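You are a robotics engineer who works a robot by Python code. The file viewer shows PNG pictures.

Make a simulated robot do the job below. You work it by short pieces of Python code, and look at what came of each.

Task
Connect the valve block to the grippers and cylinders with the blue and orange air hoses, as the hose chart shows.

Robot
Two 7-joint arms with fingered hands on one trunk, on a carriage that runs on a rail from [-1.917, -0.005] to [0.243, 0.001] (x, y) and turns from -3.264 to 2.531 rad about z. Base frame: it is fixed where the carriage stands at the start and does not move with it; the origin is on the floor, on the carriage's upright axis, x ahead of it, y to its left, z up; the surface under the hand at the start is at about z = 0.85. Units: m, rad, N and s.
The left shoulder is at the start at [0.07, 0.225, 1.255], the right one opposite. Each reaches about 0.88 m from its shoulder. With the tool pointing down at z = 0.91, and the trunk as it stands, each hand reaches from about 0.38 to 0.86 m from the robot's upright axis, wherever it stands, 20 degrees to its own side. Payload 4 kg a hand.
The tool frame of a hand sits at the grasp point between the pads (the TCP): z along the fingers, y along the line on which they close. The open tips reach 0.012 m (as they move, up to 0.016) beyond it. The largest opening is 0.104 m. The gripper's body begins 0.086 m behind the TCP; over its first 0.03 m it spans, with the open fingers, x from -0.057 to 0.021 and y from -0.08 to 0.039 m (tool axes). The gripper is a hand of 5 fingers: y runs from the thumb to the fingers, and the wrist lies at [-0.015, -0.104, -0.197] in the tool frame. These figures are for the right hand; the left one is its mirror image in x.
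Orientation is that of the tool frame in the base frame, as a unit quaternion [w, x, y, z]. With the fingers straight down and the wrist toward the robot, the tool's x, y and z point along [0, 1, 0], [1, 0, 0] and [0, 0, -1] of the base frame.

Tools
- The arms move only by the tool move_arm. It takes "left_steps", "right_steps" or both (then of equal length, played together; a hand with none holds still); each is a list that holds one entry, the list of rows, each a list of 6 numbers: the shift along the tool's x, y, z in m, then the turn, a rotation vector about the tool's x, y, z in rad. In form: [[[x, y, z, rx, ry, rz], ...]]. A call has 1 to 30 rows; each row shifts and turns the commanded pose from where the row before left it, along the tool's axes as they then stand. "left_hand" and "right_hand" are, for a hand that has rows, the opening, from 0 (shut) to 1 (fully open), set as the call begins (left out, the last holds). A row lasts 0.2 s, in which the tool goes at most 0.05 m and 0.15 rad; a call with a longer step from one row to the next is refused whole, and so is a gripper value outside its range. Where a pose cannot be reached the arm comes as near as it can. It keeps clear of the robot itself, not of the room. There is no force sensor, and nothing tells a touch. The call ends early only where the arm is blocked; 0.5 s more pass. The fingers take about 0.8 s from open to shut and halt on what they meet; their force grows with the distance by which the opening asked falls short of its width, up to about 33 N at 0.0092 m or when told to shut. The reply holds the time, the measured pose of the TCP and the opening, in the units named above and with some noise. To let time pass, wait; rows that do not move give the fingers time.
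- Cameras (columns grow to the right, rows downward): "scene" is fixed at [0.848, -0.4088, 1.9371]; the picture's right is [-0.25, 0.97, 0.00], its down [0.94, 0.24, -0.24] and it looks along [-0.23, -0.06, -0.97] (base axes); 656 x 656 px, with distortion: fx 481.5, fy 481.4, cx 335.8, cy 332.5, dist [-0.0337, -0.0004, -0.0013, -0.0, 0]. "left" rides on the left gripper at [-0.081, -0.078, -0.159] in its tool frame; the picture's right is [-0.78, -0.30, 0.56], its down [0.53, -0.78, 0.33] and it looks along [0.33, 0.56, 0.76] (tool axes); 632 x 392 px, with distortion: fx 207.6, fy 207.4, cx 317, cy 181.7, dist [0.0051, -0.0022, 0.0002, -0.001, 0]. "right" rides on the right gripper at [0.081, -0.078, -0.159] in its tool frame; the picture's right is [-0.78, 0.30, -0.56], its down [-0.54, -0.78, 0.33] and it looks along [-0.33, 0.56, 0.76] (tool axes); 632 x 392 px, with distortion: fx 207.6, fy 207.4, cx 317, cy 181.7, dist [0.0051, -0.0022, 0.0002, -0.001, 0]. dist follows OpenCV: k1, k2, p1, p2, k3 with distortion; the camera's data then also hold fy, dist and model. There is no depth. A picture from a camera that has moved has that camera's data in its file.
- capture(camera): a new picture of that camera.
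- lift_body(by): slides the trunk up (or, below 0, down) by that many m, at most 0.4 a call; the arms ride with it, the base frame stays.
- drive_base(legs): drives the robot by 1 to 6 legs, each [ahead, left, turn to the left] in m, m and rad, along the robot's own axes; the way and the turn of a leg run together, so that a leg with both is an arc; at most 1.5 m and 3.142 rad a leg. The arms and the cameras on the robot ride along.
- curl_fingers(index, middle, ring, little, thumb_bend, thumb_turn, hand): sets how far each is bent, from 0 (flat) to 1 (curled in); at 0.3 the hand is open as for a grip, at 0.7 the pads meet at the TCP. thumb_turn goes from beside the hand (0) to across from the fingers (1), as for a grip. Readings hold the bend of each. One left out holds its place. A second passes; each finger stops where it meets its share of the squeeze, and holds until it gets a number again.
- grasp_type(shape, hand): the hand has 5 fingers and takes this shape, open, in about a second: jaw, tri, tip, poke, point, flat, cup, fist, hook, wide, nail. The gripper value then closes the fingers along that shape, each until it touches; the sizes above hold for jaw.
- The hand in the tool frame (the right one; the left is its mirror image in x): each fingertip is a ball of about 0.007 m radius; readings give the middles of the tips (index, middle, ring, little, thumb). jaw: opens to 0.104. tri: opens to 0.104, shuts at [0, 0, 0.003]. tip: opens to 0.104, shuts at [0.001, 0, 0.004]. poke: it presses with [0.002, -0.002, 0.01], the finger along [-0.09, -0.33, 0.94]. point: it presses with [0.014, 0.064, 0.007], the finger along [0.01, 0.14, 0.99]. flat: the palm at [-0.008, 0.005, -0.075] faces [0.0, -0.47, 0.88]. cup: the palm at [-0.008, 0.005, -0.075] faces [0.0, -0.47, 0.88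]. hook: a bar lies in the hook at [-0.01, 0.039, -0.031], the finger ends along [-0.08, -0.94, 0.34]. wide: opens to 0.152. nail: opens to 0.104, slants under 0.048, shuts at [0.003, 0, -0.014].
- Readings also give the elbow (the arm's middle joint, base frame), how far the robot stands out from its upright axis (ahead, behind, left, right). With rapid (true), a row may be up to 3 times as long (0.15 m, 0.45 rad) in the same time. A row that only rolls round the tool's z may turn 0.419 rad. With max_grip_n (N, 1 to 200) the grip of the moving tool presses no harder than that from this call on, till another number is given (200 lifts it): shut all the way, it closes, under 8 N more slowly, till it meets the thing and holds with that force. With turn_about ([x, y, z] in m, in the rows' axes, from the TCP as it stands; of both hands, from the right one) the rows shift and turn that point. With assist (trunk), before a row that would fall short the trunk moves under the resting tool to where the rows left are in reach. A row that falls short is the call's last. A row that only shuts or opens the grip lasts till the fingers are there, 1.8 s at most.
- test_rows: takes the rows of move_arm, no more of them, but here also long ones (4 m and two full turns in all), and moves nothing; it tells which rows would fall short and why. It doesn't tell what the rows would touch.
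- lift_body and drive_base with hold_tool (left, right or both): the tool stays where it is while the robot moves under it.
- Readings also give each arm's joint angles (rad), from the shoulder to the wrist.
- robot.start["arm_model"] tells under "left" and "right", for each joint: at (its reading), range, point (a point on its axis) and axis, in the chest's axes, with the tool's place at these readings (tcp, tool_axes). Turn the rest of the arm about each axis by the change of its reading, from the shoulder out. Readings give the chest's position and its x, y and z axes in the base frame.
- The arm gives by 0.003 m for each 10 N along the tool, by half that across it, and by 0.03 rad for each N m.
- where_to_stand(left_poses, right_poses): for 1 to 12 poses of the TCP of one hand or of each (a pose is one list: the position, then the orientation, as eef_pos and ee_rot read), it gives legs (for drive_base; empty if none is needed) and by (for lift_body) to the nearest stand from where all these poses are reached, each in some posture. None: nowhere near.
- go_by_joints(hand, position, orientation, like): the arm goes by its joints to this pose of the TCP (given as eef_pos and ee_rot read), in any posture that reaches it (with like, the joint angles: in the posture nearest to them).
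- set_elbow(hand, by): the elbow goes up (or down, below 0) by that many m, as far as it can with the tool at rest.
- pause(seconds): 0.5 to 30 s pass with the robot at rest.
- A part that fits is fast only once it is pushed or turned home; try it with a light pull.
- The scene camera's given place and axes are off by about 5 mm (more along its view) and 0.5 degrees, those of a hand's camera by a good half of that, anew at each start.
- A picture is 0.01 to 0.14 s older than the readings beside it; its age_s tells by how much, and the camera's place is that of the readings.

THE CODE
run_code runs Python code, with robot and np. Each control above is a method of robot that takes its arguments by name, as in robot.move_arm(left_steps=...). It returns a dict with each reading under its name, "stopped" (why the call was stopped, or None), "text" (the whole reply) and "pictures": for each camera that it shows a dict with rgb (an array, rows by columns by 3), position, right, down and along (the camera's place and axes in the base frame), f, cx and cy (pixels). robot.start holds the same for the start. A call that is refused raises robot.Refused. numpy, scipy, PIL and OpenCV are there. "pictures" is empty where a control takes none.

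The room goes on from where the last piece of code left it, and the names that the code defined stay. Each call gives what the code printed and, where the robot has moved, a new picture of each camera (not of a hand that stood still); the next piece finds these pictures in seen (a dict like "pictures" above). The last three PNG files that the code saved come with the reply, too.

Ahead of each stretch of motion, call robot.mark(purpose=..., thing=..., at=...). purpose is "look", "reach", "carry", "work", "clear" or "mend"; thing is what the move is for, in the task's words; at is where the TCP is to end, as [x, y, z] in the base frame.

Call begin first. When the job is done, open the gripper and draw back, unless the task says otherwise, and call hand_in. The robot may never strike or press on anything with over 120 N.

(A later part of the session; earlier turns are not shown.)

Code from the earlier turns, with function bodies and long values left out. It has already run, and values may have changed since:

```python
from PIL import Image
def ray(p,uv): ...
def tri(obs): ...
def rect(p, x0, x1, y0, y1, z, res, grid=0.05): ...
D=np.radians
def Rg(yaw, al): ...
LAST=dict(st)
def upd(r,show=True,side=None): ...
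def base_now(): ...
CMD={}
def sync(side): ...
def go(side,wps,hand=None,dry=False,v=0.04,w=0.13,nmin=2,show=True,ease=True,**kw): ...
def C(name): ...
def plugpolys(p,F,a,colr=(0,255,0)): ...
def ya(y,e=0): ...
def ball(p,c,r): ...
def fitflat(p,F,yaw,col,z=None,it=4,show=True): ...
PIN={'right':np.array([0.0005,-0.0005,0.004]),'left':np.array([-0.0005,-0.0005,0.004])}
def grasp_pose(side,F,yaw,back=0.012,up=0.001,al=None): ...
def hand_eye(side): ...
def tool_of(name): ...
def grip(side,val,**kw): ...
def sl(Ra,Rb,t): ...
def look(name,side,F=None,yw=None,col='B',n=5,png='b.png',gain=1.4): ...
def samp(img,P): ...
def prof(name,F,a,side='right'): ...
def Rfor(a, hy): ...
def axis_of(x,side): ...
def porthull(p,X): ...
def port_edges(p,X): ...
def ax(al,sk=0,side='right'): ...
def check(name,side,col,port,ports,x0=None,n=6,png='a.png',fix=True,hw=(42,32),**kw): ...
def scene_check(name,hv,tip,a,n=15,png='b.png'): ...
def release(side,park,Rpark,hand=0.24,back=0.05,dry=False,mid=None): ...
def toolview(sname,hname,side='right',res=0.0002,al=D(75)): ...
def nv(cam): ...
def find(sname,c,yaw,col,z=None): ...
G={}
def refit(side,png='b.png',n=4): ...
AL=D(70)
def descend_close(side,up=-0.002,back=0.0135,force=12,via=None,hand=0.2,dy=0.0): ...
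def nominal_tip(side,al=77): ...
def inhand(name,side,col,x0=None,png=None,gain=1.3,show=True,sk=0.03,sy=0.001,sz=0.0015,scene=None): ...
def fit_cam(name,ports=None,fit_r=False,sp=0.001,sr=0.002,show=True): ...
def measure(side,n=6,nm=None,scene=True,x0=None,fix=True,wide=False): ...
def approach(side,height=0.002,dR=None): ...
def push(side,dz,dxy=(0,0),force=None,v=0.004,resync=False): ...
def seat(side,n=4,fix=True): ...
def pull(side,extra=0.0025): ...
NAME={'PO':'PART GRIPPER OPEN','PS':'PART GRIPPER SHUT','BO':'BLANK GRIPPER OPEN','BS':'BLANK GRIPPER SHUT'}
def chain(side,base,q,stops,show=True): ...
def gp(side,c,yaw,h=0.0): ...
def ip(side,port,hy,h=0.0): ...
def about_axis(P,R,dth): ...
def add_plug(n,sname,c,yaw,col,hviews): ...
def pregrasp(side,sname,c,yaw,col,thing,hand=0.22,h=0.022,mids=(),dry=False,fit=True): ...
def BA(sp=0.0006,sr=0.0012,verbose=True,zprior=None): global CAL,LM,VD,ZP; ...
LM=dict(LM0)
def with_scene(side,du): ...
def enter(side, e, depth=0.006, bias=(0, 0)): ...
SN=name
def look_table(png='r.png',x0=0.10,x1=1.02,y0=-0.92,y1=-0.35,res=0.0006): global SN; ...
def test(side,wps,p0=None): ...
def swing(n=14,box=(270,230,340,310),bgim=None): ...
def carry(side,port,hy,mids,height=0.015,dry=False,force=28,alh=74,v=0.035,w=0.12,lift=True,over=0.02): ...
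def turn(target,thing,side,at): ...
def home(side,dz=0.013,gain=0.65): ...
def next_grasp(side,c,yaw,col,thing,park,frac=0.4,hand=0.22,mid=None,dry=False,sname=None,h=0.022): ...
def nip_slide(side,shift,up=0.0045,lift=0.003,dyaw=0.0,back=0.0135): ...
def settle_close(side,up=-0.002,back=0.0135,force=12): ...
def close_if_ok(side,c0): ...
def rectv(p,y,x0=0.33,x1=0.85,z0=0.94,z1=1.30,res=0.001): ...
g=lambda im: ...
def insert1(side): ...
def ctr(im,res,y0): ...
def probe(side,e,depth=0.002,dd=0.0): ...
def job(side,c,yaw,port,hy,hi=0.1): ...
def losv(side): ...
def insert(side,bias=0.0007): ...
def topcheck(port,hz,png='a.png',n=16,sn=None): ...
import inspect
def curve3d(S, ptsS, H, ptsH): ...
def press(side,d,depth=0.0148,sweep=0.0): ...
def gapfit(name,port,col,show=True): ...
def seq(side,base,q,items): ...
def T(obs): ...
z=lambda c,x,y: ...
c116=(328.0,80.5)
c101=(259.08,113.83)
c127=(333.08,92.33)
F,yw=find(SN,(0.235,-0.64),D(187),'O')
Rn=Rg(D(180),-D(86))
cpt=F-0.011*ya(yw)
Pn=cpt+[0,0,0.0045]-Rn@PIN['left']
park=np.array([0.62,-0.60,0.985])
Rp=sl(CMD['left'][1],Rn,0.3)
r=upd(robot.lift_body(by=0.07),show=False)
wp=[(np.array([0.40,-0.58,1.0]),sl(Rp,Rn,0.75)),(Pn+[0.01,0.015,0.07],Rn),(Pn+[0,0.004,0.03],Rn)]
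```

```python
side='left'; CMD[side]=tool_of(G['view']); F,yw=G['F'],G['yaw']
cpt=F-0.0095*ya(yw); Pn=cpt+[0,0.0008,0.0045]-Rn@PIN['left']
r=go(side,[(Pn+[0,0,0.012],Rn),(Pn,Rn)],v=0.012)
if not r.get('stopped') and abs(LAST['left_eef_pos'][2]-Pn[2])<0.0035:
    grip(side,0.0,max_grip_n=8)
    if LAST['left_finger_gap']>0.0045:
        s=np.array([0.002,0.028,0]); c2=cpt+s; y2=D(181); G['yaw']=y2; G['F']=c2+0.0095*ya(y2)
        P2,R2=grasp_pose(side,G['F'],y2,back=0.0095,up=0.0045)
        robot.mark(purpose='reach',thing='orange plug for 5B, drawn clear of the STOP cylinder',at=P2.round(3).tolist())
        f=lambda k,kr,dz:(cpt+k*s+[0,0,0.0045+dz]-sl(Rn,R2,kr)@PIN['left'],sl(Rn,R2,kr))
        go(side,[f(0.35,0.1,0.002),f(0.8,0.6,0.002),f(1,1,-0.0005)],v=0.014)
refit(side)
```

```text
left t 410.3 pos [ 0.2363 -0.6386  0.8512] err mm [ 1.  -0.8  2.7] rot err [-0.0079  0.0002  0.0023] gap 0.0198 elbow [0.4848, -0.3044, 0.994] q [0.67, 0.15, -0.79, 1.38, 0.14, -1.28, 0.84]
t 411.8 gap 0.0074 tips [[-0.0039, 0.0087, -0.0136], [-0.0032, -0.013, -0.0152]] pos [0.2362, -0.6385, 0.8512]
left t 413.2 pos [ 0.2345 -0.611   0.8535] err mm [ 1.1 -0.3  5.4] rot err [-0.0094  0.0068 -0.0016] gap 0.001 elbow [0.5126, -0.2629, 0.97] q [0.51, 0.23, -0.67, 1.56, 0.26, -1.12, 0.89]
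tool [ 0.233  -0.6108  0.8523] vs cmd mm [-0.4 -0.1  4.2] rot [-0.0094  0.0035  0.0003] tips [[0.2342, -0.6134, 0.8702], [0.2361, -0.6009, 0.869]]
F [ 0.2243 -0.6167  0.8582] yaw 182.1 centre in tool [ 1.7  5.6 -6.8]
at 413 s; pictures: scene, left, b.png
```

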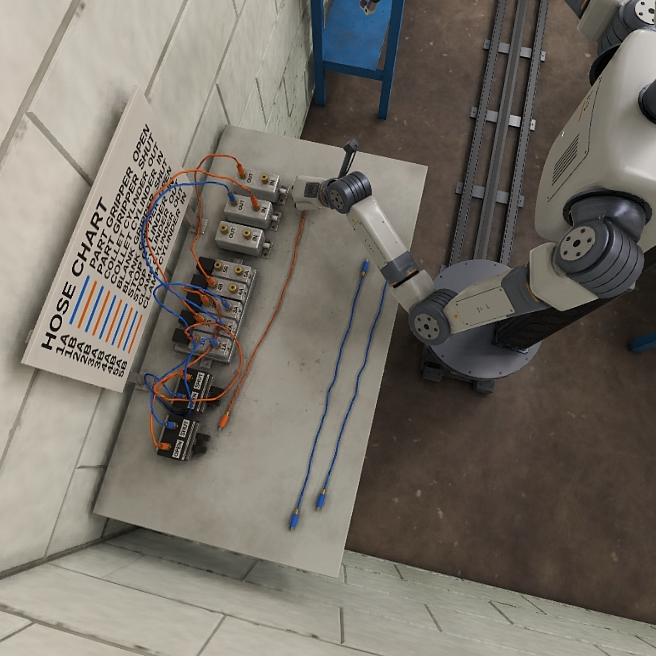

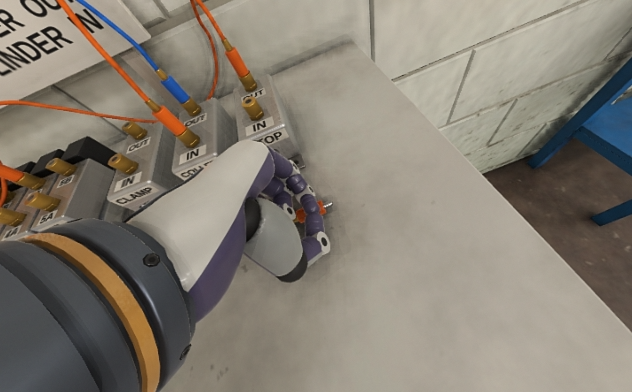

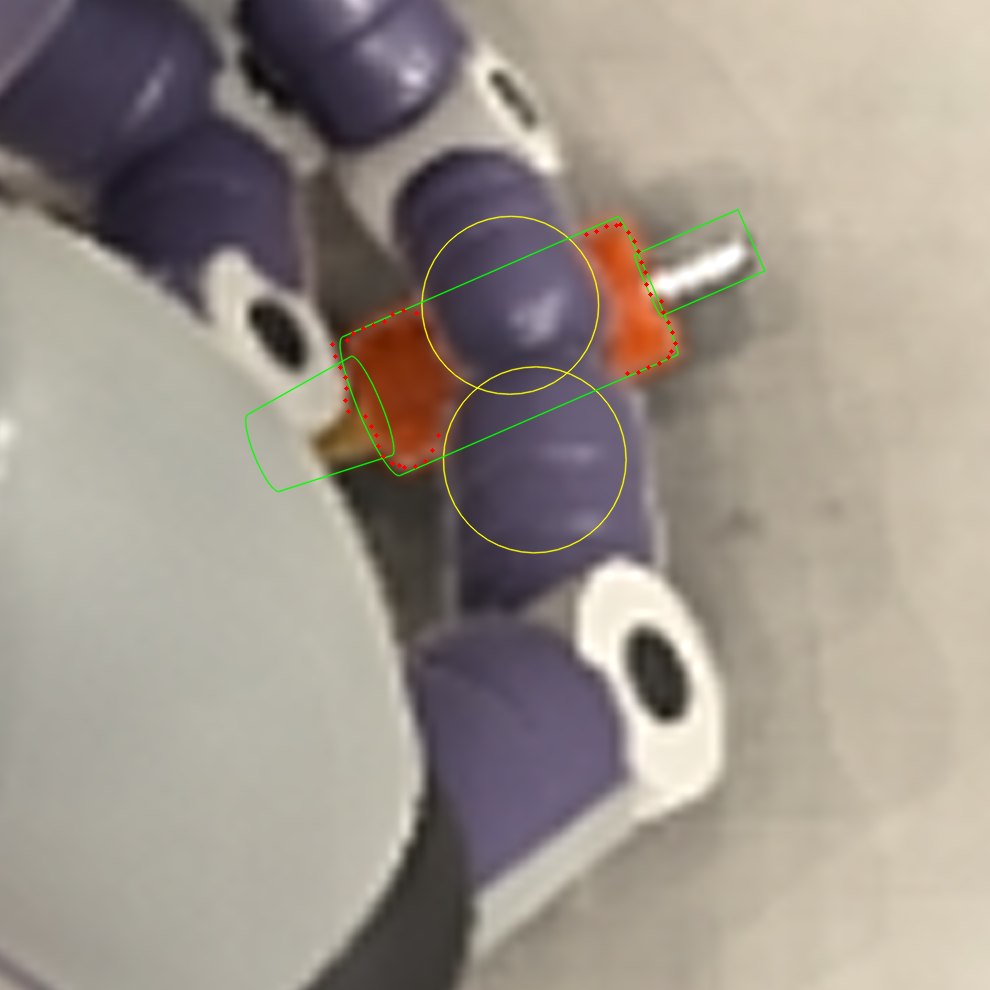

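```python
robot.mark(purpose='mend',thing='take the orange plug for 5B by its middle after it slid out of the nip',at=grasp_pose(side,G['F'],G['yaw'],back=0.0135,up=-0.002)[0].round(3).tolist())
P_,R_=CMD[side]
go(side,[(P_+[0,0,0.009],R_)],v=0.01,nmin=1,ease=False)
Pg,Rgp=grasp_pose(side,G['F'],G['yaw'],back=0.0135)
go(side,[(Pg+[0,0,0.012],Rgp)],v=0.004,hand=0.2,max_grip_n=12); refit(side)
```

```text
left t 413.9 pos [ 0.2326 -0.6113  0.8578] err mm [-0.8 -0.6  0.7] rot err [-0.0048  0.0026  0.0017] gap 0.0001 elbow [0.5181, -0.265, 0.9732] q [0.52, 0.23, -0.67, 1.57, 0.27, -1.15, 0.89]
left t 415.0 pos [ 0.2355 -0.6192  0.8575] err mm [ 0.1 -1.9  0.4] rot err [-0.004   0.0029 -0.0018] gap 0.0216 elbow [0.5146, -0.2691, 0.9728] q [0.53, 0.22, -0.66, 1.54, 0.26, -1.14, 0.9]
tool [ 0.2343 -0.6198  0.8569] vs cmd mm [-1.1 -2.4 -0.2] rot [-0.0031  0.0026 -0.0013] tips [[0.2366, -0.6373, 0.8707], [0.2357, -0.602, 0.8718]]
F [ 0.223  -0.618   0.8582] yaw 182.9 centre in tool [ 0.9 -2.4 -1.6]
at 415 s; pictures: scene, left, b.png
```

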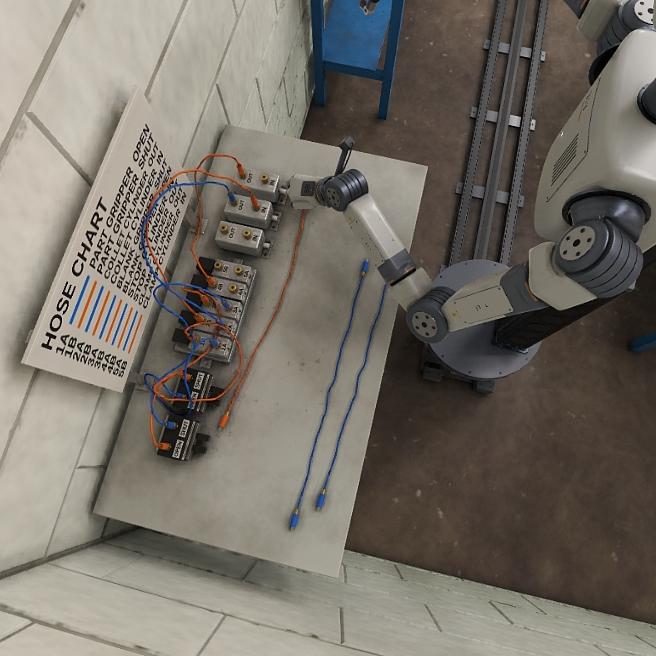

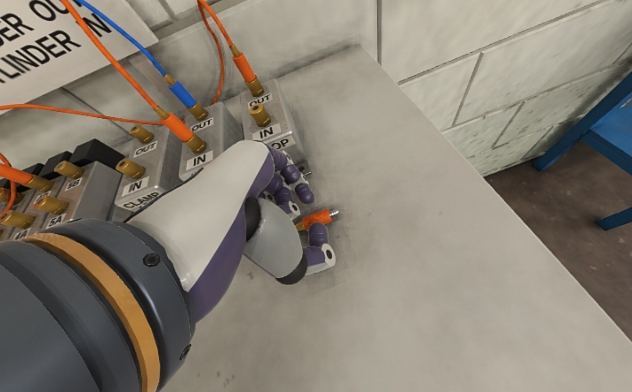

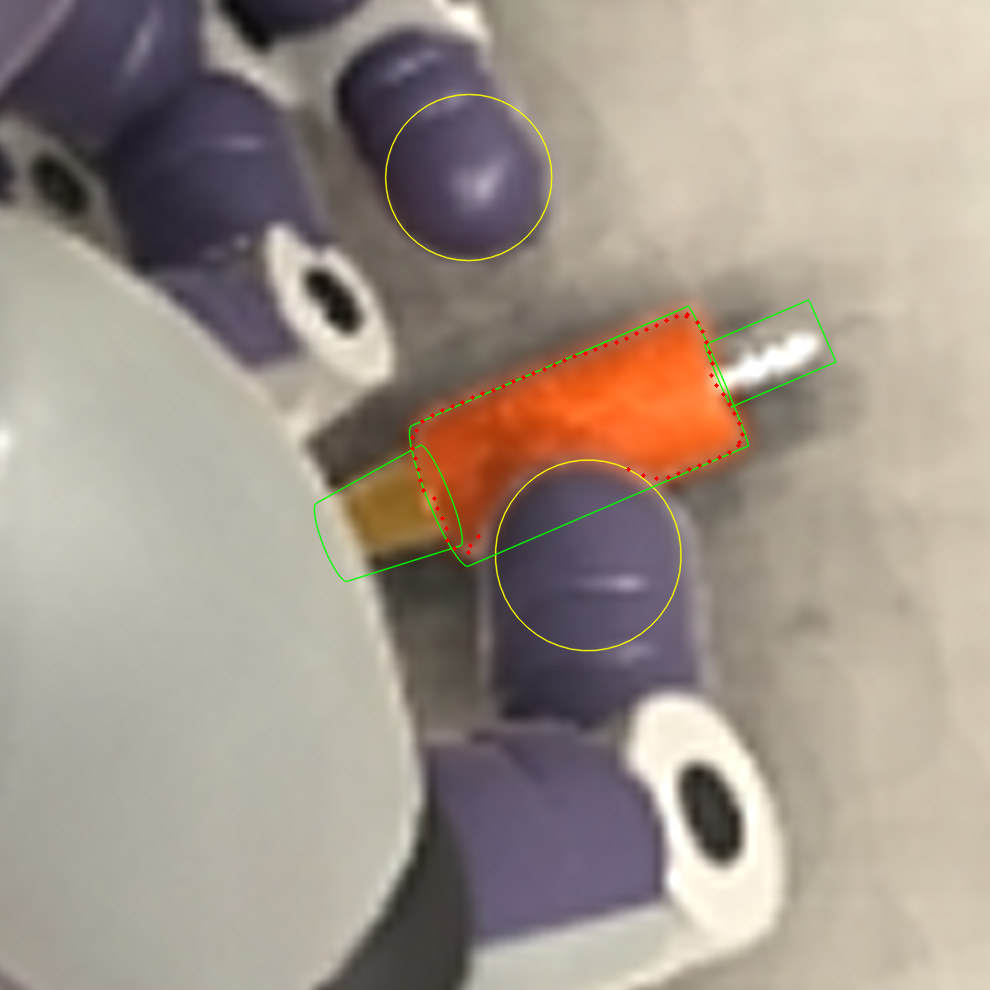

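```python
Pg,Rgp=grasp_pose(side,G['F'],G['yaw'],back=0.0135,up=-0.002)
descend_close('left',via=[(Pg+[0,0,0.007],Rgp)])
look_table()
```

```text
left t 416.0 pos [ 0.2349 -0.6173  0.8435] err mm [0.8 1.1 1.4] rot err [-0.0032  0.0029 -0.0001] gap 0.0216 elbow [0.5108, -0.2627, 0.9684] q [0.51, 0.22, -0.67, 1.52, 0.23, -1.11, 0.91]
t 417.5 gap 0.0079 tips [[-0.0034, 0.0095, -0.0145], [-0.0032, -0.0126, -0.016]] pos [0.2353, -0.6171, 0.8434]
tool [ 0.2329 -0.6178  0.8434] vs cmd mm [-1.2  0.6  1.3] rot [-0.005   0.0012 -0.0014] tips [[0.2351, -0.6272, 0.8582], [0.2347, -0.6051, 0.8595]]
F [ 0.2221 -0.6156  0.8582] yaw 179.1 centre in tool [ -3.1  -1.9 -14.6]
at 418 s; pictures: scene, left, b.png, r.png
```

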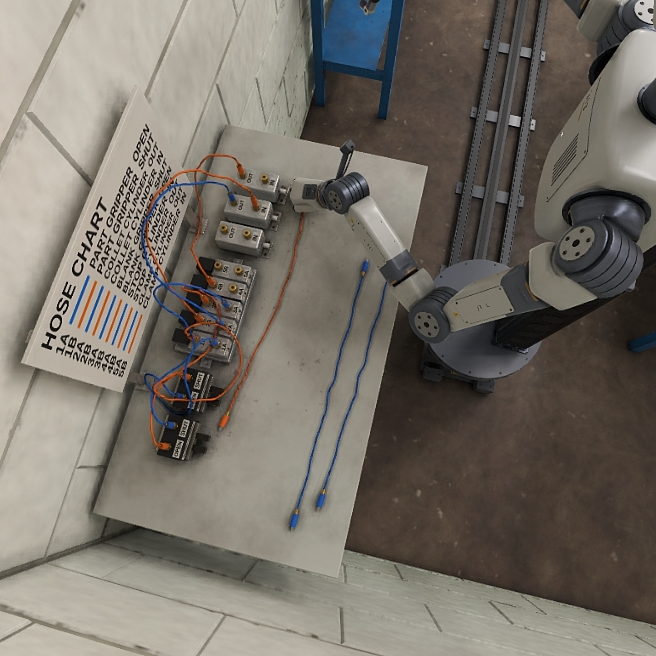

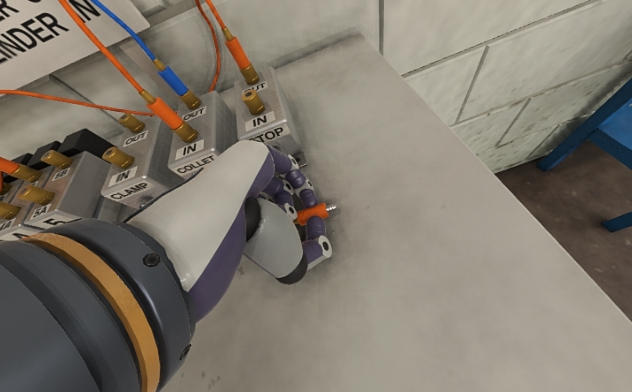

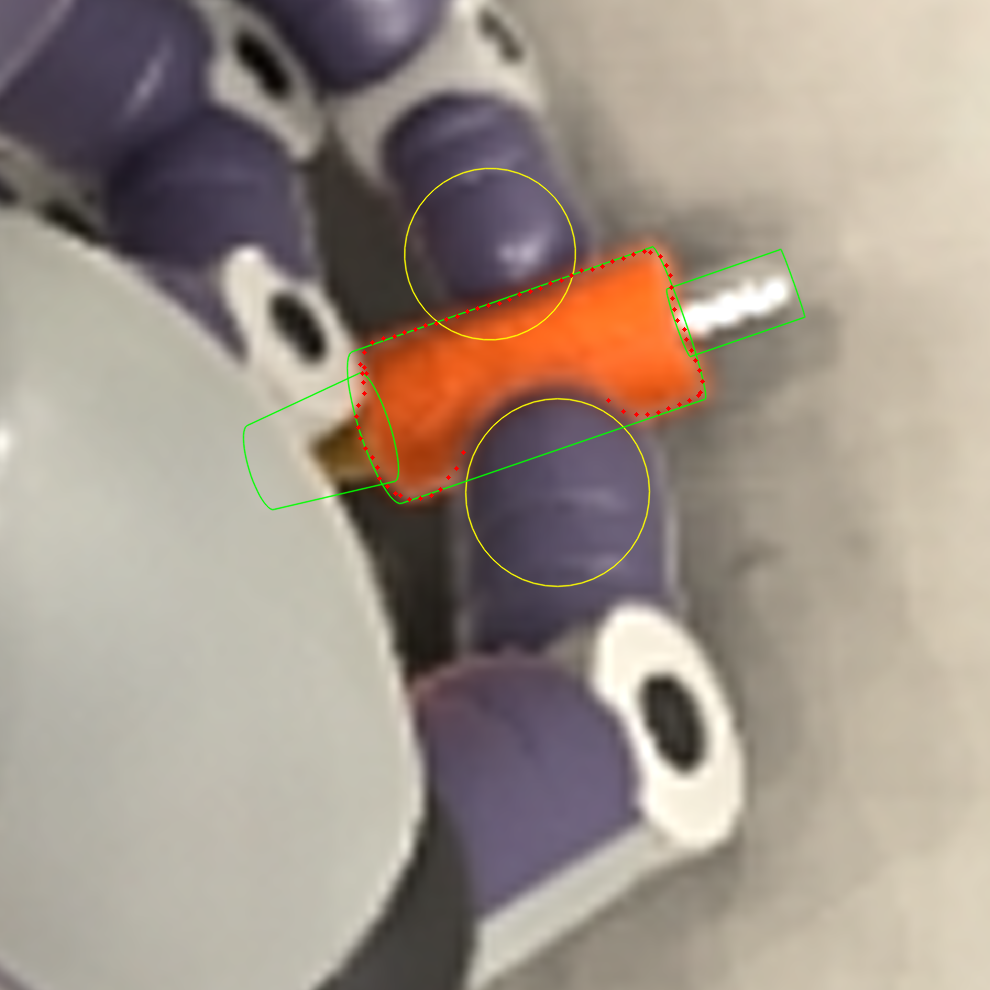

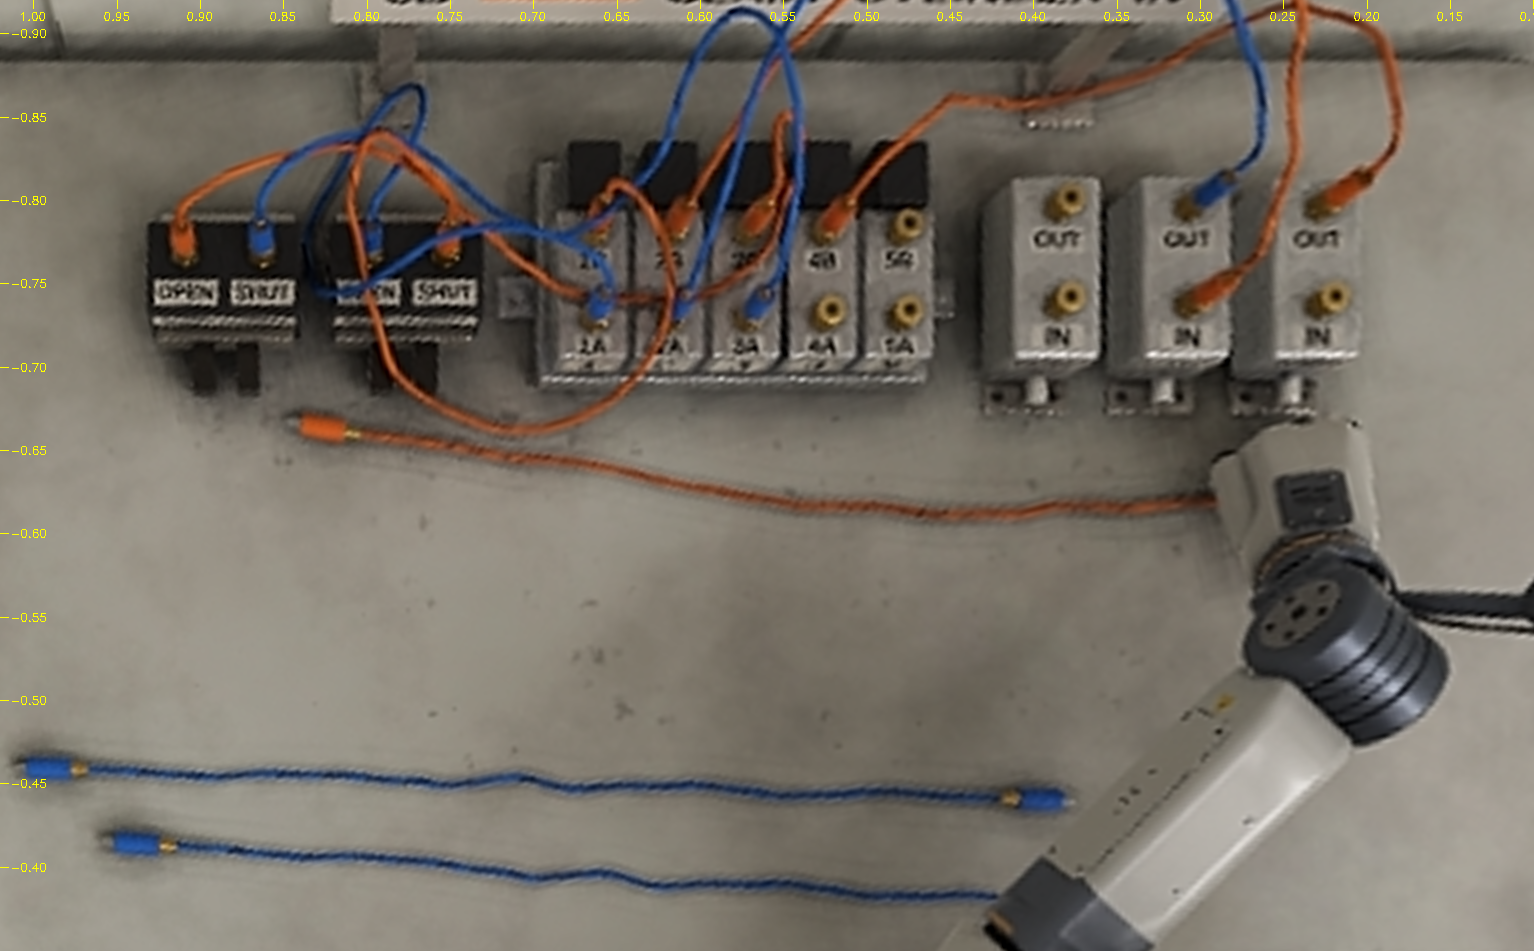

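```python
mids=[(0.238,-0.55,0.95,0.05),(0.255,-0.44,1.09,0.25),(0.39,-0.56,1.12,0.7),(0.485,-0.72,1.07,1.0)]
Pt=carry('left','5B',-73,mids,dry=True); print(Pt)
```

```text
sim q [ 0.89  0.82 -1.17  1.33 -0.39 -0.15  0.18] margin 0.04 err 0.0000 min elbow z 0.975
27 rows: every row is in reach
[ 0.49906025 -0.77826561  0.95741423]
at 418 s; pictures: scene
```

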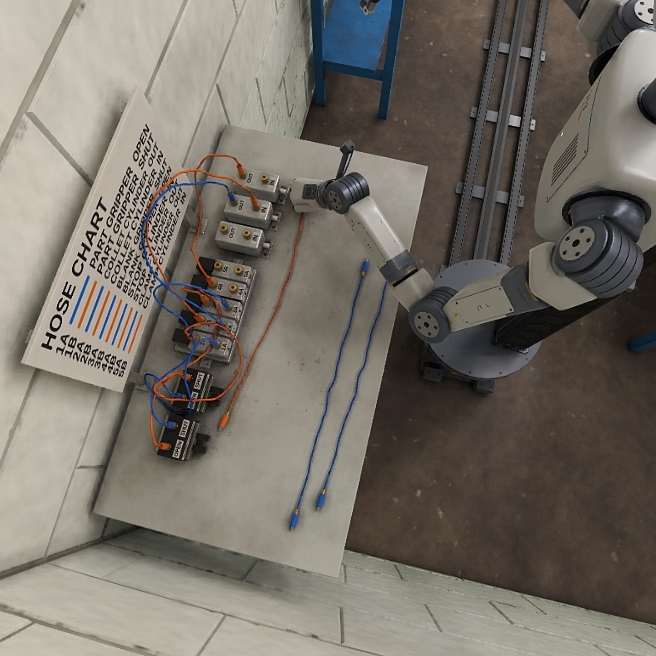

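```python
mids=[(0.236,-0.555,0.95,0.04),(0.245,-0.455,1.09,0.15),(0.38,-0.57,1.12,0.65),(0.485,-0.725,1.07,1.0)]
robot.mark(purpose='carry',thing='orange plug to 5B',at=Pt.round(3).tolist())
carry('left','5B',-73,mids)
e=measure('left',wide=True)
look_table()
```

```text
left t 424.0 pos [ 0.5014 -0.776   0.9601] err mm [2.3 2.3 2.7] rot err [ 0.0023  0.0033 -0.0003] gap 0.0067 elbow [0.6836, -0.2853, 1.0922] q [0.82, 0.8, -1.05, 1.33, -0.11, -0.13, -0.16]
L166 cam fix [ 0.7 -1.5 -4.2 -2.5  0.4  2.6] bias 0.29 {'c2o': (16, 0.37), 'c2i': (10, 0.16), 'c1o': (33, 0.15), 'c1i': (40, 0.63), '5B': (29, 0.15), '5A': (21, 0.41), '4B': (11, 0.42), '4A': (26, 0.47), '3B': (24, 0.41), '3A': (38, 0.9), '2B': (29, 0.47)}
L166 centre [ -2.8  -0.4 -12.9] alpha 75.6 skew -0.9 bias -0.31 tip [-24.3  -0.7  -7.4] tips [[-3.9, 8.6, -13.8], [-2.6, -11.0, -15.1]] axis [ 0.004  0.033 -0.999] cost 8
tool vs cmd [0.3 2.1 3.1] | tip - port [-0.2  0.9 18.6] lateral -0.3 depth -0.9 gap 0.0067
at 424 s; pictures: scene, left, a.png, r.png
```

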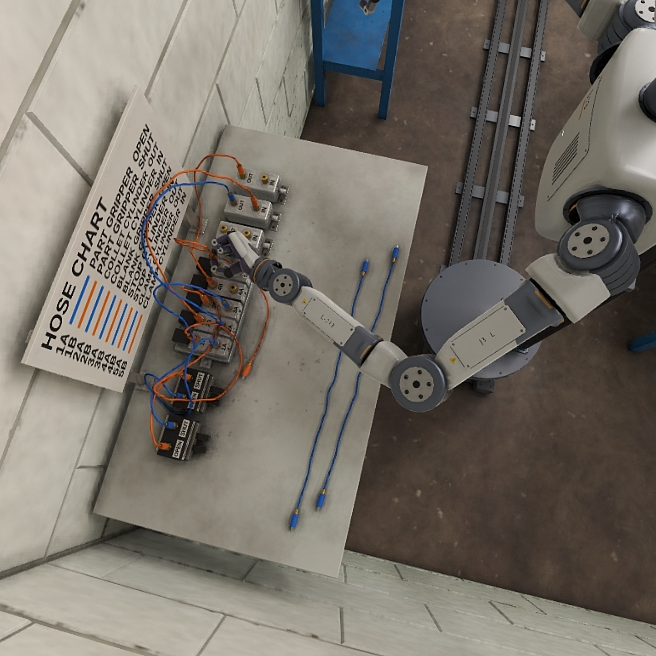

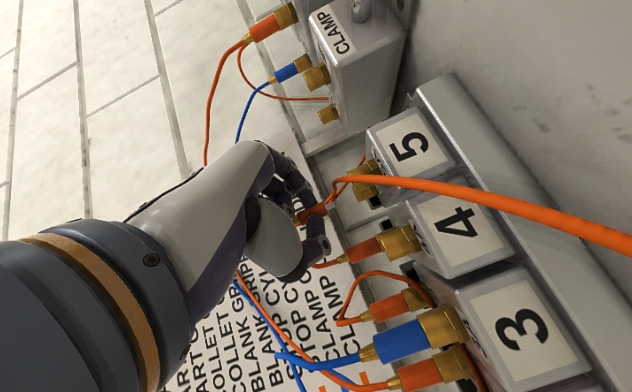

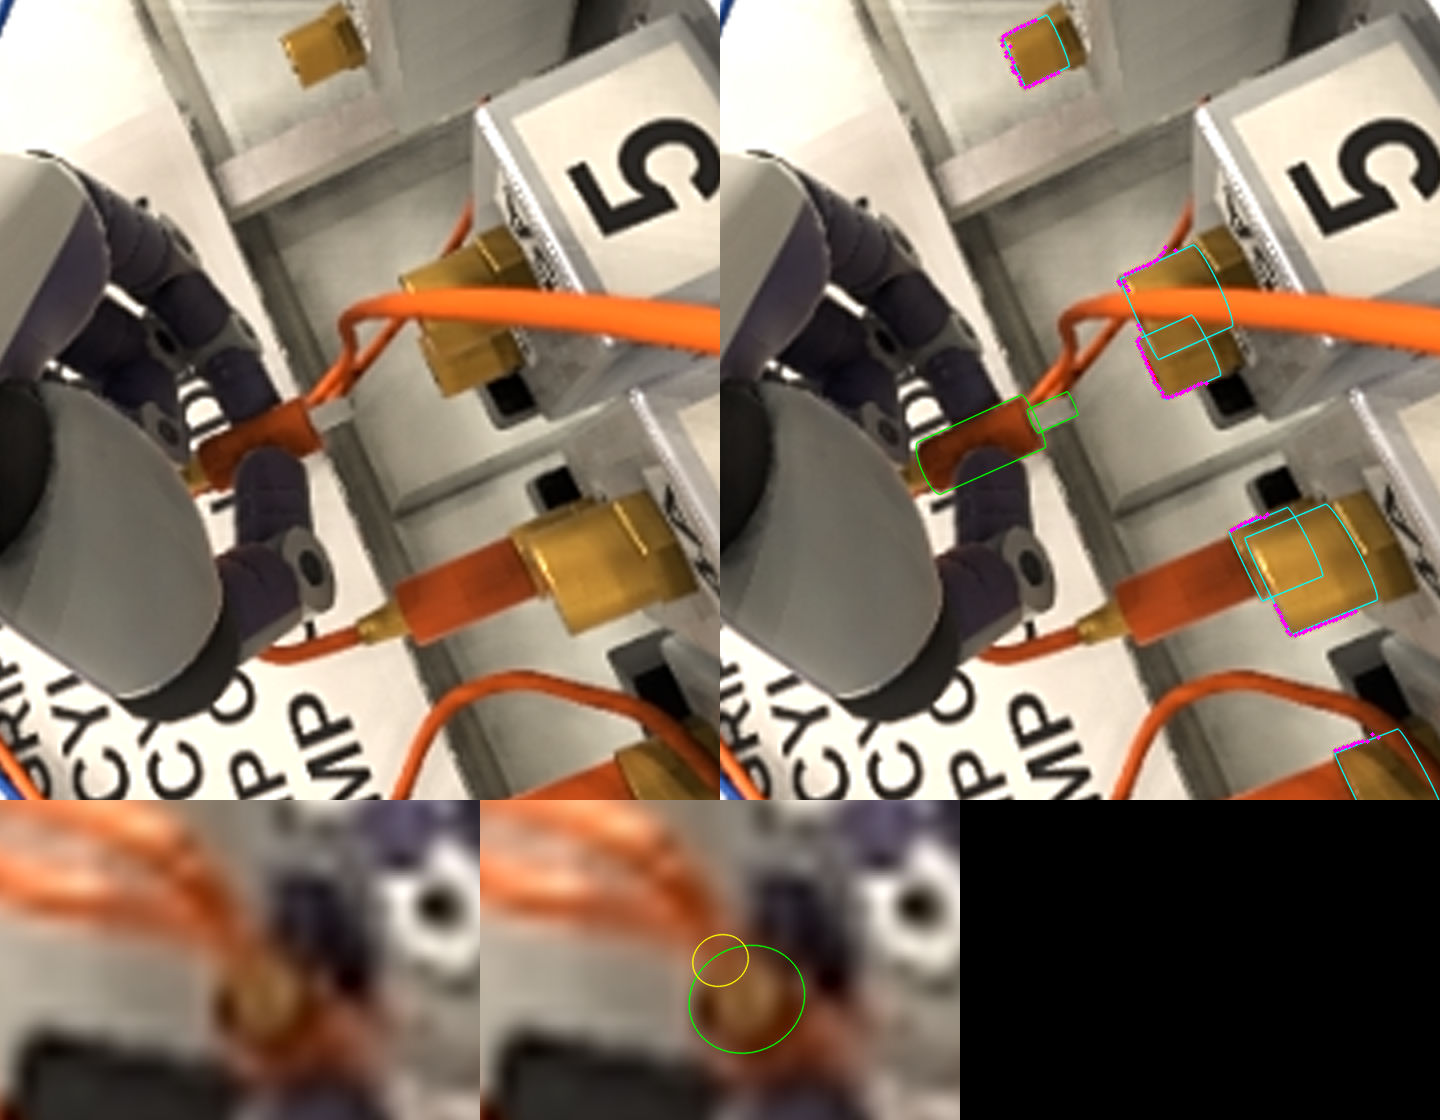

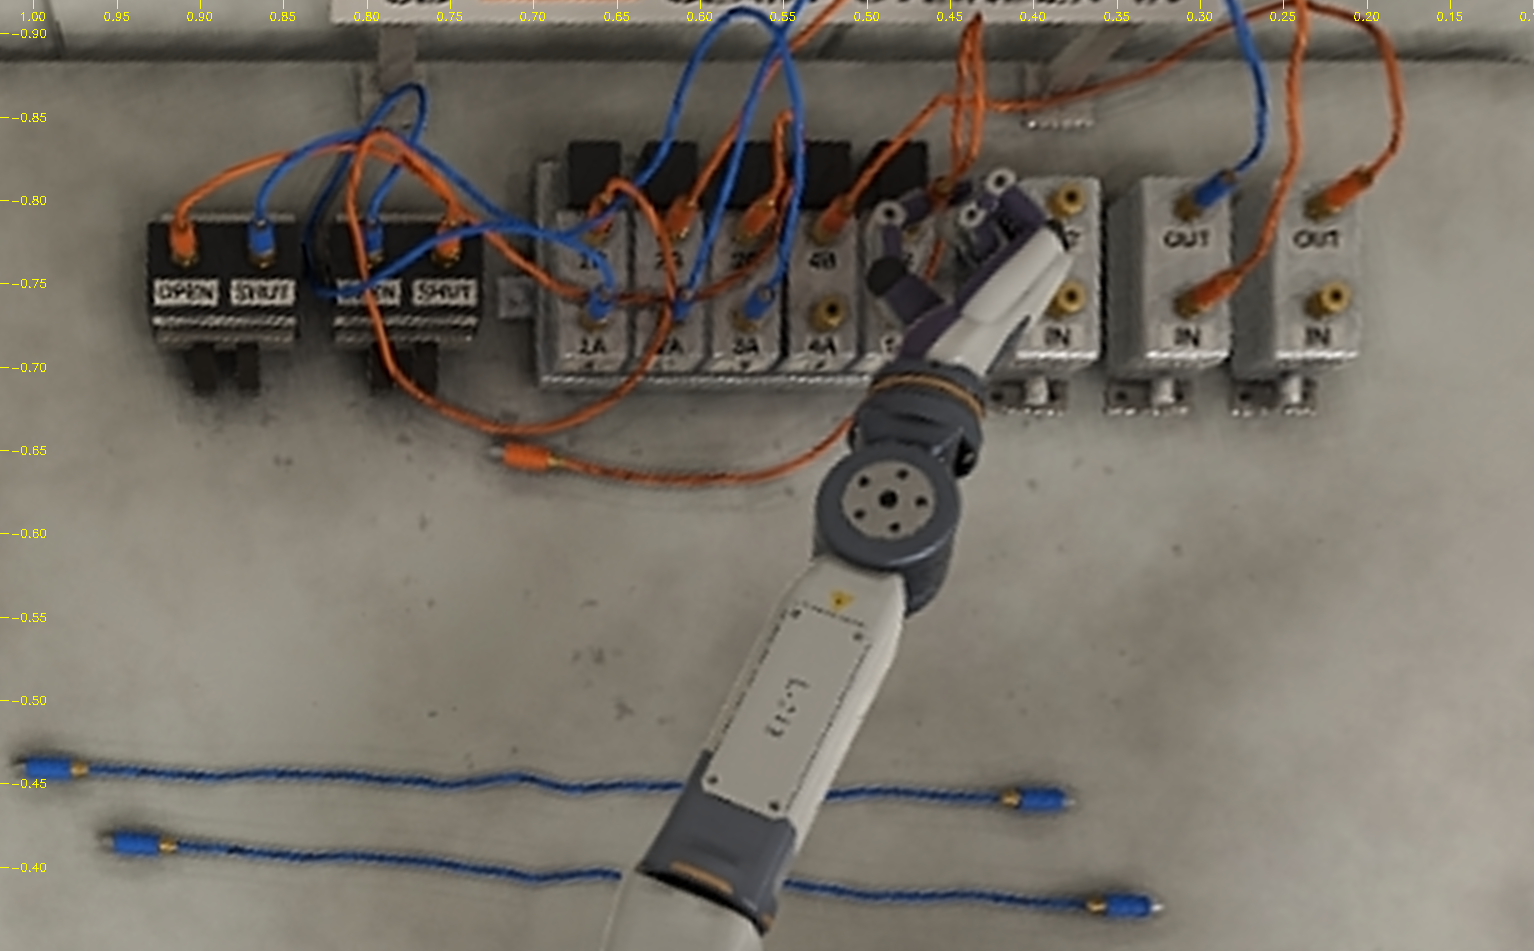

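```python
S=C(SN); H=C(G['view'])
Image.fromarray(rect(S,0.38,0.62,-0.93,-0.60,0.856,0.00028,0.02)).save('r.png')
ptsH=[(631,243),(560,218),(500,200),(420,184),(380,179),(345,178),(335,183),(333,195),(326,203)]
curve3d(S,[(0.455,-0.79),(0.458,-0.772),(0.465,-0.754),(0.512,-0.664),(0.53,-0.648),(0.55,-0.638)],H,ptsH)
for uv in ptsH:
    d=ray(H,uv); print(uv,[ (H['position']+d*((y-H['position'][1])/d[1])).round(3).tolist() for y in (-0.68,-0.715,-0.74,-0.764,-0.79)])
```

```text
(0.455, -0.79) [[0.479, -0.766, 0.923], [0.483, -0.762, 0.934]]
(0.458, -0.772) [[0.483, -0.748, 0.927], [0.485, -0.746, 0.932]]
(0.465, -0.754) [[0.488, -0.733, 0.922], [0.492, -0.729, 0.933]]
(0.512, -0.664) [[0.525, -0.654, 0.898]]
(0.53, -0.648) [[0.539, -0.641, 0.888]]
(0.55, -0.638) []
(631, 243) [[0.565, -0.68, 0.845], [0.579, -0.715, 0.815], [0.589, -0.74, 0.794], [0.599, -0.764, 0.773], [0.61, -0.79, 0.751]]
(560, 218) [[0.55, -0.68, 0.859], [0.558, -0.715, 0.834], [0.565, -0.74, 0.816], [0.571, -0.764, 0.799], [0.577, -0.79, 0.781]]
(500, 200) [[0.536, -0.68, 0.873], [0.54, -0.715, 0.853], [0.542, -0.74, 0.839], [0.545, -0.764, 0.825], [0.547, -0.79, 0.811]]
(420, 184) [[0.518, -0.68, 0.896], [0.515, -0.715, 0.885], [0.512, -0.74, 0.877], [0.51, -0.764, 0.869], [0.508, -0.79, 0.861]]
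(380, 179) [[0.508, -0.68, 0.91], [0.502, -0.715, 0.904], [0.497, -0.74, 0.9], [0.493, -0.764, 0.896], [0.488, -0.79, 0.891]]
(345, 178) [[0.501, -0.68, 0.924], [0.492, -0.715, 0.924], [0.485, -0.74, 0.923], [0.479, -0.764, 0.922], [0.472, -0.79, 0.922]]
(335, 183) [[0.501, -0.68, 0.93], [0.492, -0.715, 0.931], [0.486, -0.74, 0.931], [0.48, -0.764, 0.932], [0.473, -0.79, 0.933]]
(333, 195) [[0.506, -0.68, 0.933], [0.499, -0.715, 0.935], [0.494, -0.74, 0.937], [0.489, -0.764, 0.938], [0.483, -0.79, 0.94]]
(326, 203) [[0.508, -0.68, 0.937], [0.502, -0.715, 0.941], [0.497, -0.74, 0.944], [0.493, -0.764, 0.947], [0.488, -0.79, 0.95]]
at 424 s; pictures: r.png
```

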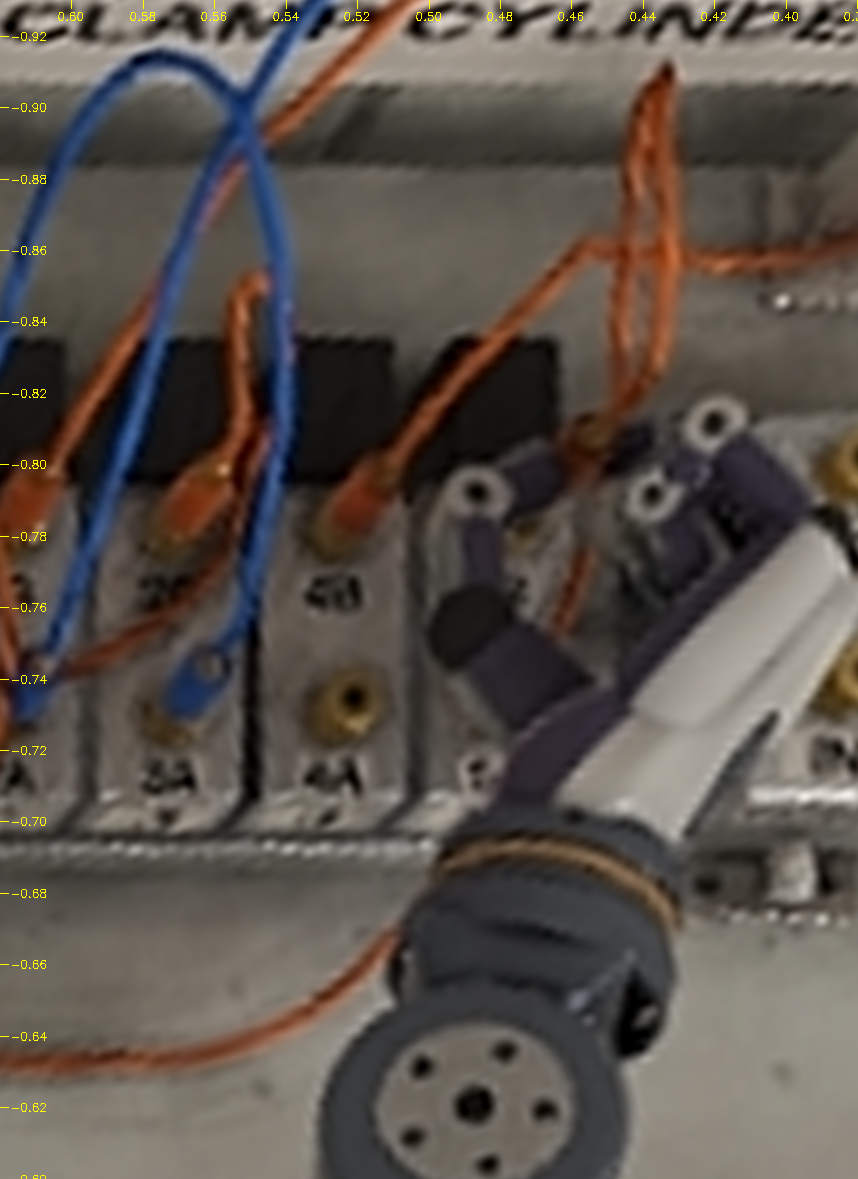

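```python
def insert(side,bias=0.0007,depth=0.0152,sweep=0.001):
    port=G['port']
    robot.mark(purpose='work',thing='push the %s plug into %s'%('blue' if G['col']=='B' else 'orange',NAME.get(port,port)),at=(CMD[side][0]-[0,0,0.028]).round(3).tolist())
    tip0=G['tip'].copy(); los,lat=losv(side)
    t_,R_=tool_of(G['view']); CMD[side]=(t_,R_); Pt=LM[port]+[0,0,0.003]-bias*los-R_@tip0
    go(side,[(Pt+[0,0,0.005],R_),(Pt,R_)],v=0.008,nmin=1)
    e=measure(side,x0=G['x'],scene=False); t_,R_=tool_of(G['view']); los,lat=losv(side); G['e']=e
    d1=e@los; d0=(R_@tip0+t_-LM[port])@los; dm=0.6*d1+0.4*d0+bias; print('depth now %.1f, by first fit %.1f -> %.1f'%(d1*1e3,d0*1e3,dm*1e3))
    if abs(dm)>0.0035 or abs(e@lat)>0.003 or not(0<e[2]<0.007): print('check'); return False
    e=probe(side,e,0.0042,dd=-dm); Image.open('a.png').save('b.png'); G['e']=e
    if e[2]>-0.0011: print('not entered'); return False
    t_,R_=tool_of(G['view']); ab=R_@G['a']
    return press(side,np.clip(0.022*ab[:2]*0.8,-0.0015,0.0015),depth,sweep)
ok=insert('left'); print(ok)
```

```text
left t 425.4 pos [ 0.5018 -0.7768  0.9442] err mm [ 2.1 -0.4 -0.8] rot err [0.0014 0.0001 0.004 ] gap 0.0067 elbow [0.6759, -0.2828, 1.0815] q [0.78, 0.77, -1.01, 1.3, -0.15, -0.11, -0.17]
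L167 cam fix [ 0.2 -0.9 -3.9 -1.   0.9  1.5] bias 0.24 {'c2i': (11, 0.31), 'c1o': (32, 0.14), 'c1i': (37, 0.6), '5B': (18, 0.12), '5A': (29, 0.06), '4B': (13, 0.45), '4A': (45, 0.38), '3B': (24, 0.29), '3A': (41, 0.32), '2B': (31, 0.32)}
L167 centre [ -2.9  -0.4 -13.2] alpha 74.7 skew -0.8 bias -0.34 tip [-24.4  -0.8  -7.3] tips [[-3.9, 8.6, -13.8], [-2.6, -11.0, -15.1]] axis [ 0.009  0.016 -1.   ] cost 16
tool vs cmd [ 0.5 -0.  -0.2] | tip - port [0.6 0.7 2.7] lateral 0.5 depth -0.8 gap 0.0067
depth now -0.8, by first fit -0.7 -> -0.1
L168 cam fix [ 0.9 -1.3 -4.9 -1.5  0.3  2.2] bias 0.22 {'c2o': (11, 0.45), 'c2i': (12, 0.17), 'c1o': (34, 0.14), 'c1i': (35, 0.46), '5A': (25, 0.22), '4B': (13, 0.37), '4A': (48, 0.23), '3B': (23, 0.27), '3A': (40, 0.41), '2B': (26, 0.16)}
L168 centre [ -3.3  -0.8 -13.3] alpha 76.0 skew 0.1 bias -0.27 tip [-24.9  -0.7  -7.9] tips [[-3.9, 8.6, -13.8], [-4.2, -10.7, -15.5]] axis [-0.016  0.032 -0.999] cost 5
tool vs cmd [ 0.2 -0.   2. ] | tip - port [ 0.1  1.3 -2.6] lateral -0.1 depth -1.3 gap 0.0067
L169 gap at port mm -0.1, side 0.2, lean -1.6 deg tool vs cmd [-1.2 -0.9  8.6] gap 0.0062
L170 gap at port mm 0.1, side 0.3, lean -0.3 deg tool vs cmd [-0.5 -0.7 -2.3] gap 0.0058
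holds
True
at 429 s; pictures: scene, left, b.png, a.png
```

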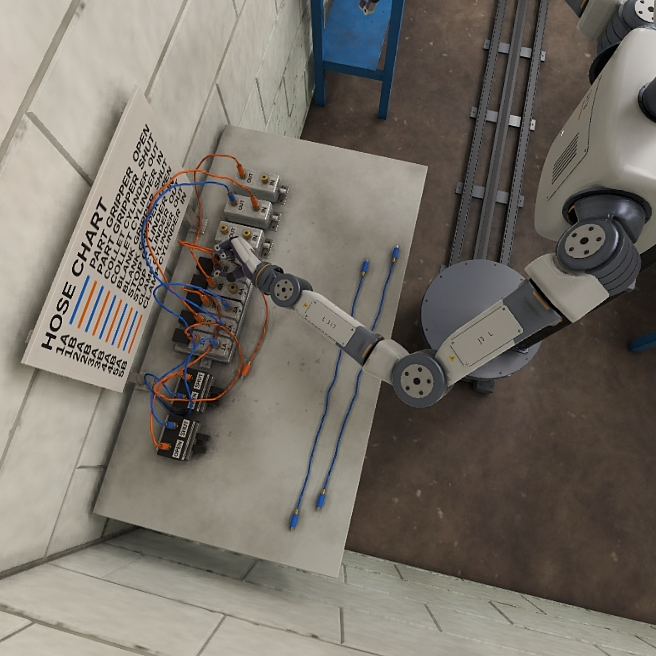

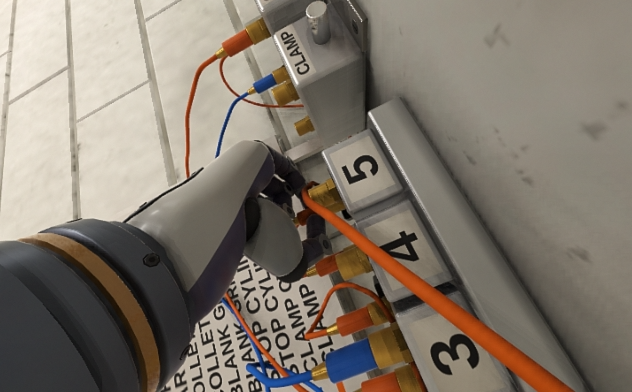

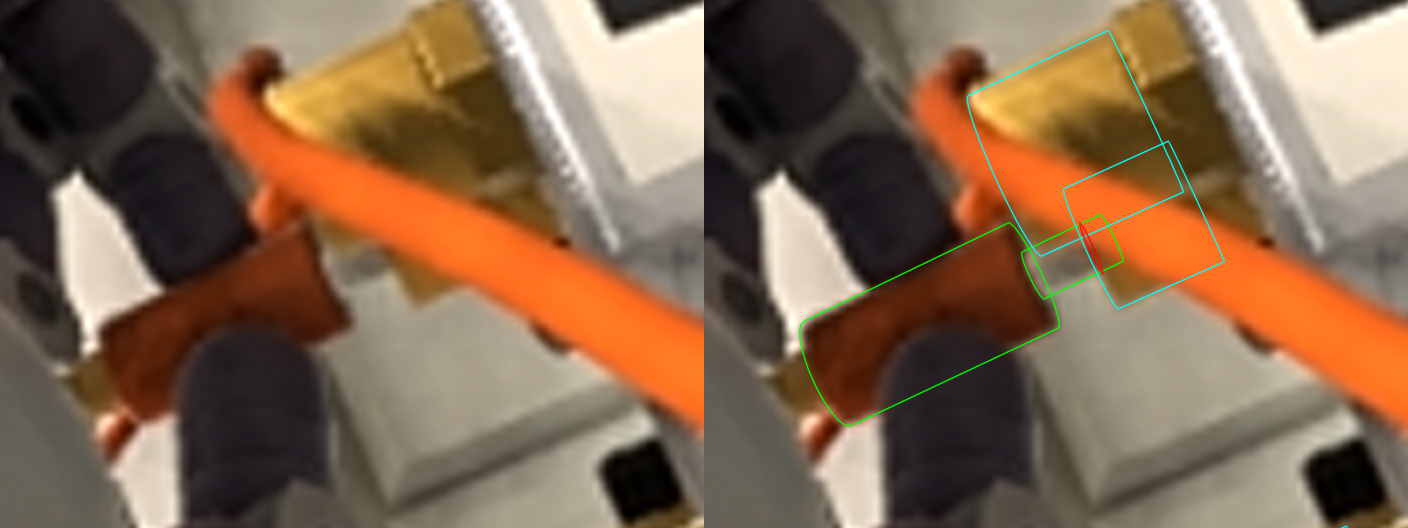

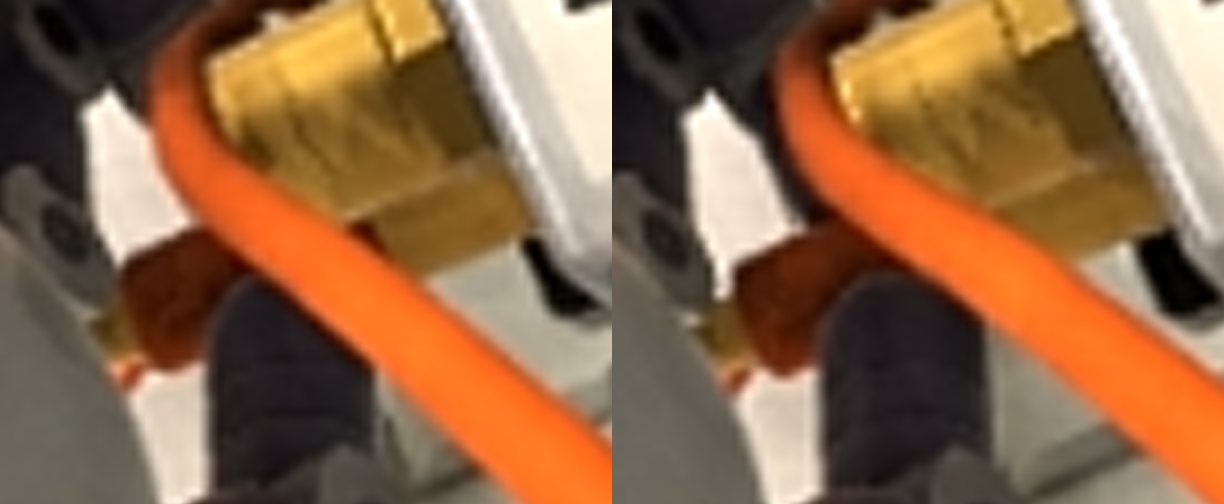

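```python
for k in (168,169,170): print(tool_of('L%d'%k)[0].round(4))
b=base_now(); qL=np.array(LAST['left_joint angles'])
seq('left',b,qL,[('g',(0.395,-0.44),178),('i','4A',-75),('g',(0.344,-0.376),178),('i','5A',-75)])
look_table()
next_grasp('left',(0.395,-0.44),178,'B','blue plug for 4A',(0.44,-0.60,1.01),frac=0.35,dry=True)
P5=gp('left',(0.344,-0.376),178); test('left',[(np.array([0.44,-0.6,1.01]),sl(CMD['left'][1],P5[1],0.35)),(P5[0]+[0,0,0.06],P5[1]),P5])
```

```text
[ 0.4998 -0.7764  0.9398]
[ 0.4991 -0.7764  0.9313]
[ 0.4992 -0.7767  0.9325]
  g0.40  [ 0.2  1.  -0.8  2.2  0.4 -0.9  1.2] margin 0.13 err 0.000 elbow [ 0.73 -0.15  1.06] min z 1.06 17
  4A     [ 0.6  0.9 -0.8  1.4  0.1 -0.  -0.5] margin 0.06 err 0.000 elbow [ 0.71 -0.23  1.07] min z 1.07 21
  g0.34  [-0.2  0.6 -0.5  2.3  0.2 -1.1  0.9] margin 0.01 err 0.027 elbow [ 0.65 -0.05  0.98] min z 0.97 17
  5A     [ 0.6  0.8 -0.8  1.5  0.1 -0.1 -0.5] margin 0.01 err 0.048 elbow [ 0.69 -0.24  1.06] min z 0.98 21
scene: centre [ 0.3933 -0.4404  0.8582] yaw 179.1 28
sim q [ 0.1   0.92 -0.67  2.17  0.36 -0.94  1.16] margin 0.13 err 0.0000 min elbow z 1.042
18 rows: every row is in reach
17 rows: left hand would fall short: row 12 (row 12: joint 4 at its end (1 is at the shoulder); short by 0.008 m and 0.035 rad; another posture of the arm reaches the last pose; with assist the robot looks for a place from which the rows are in reach)
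at 429 s; pictures: scene, r.png
```

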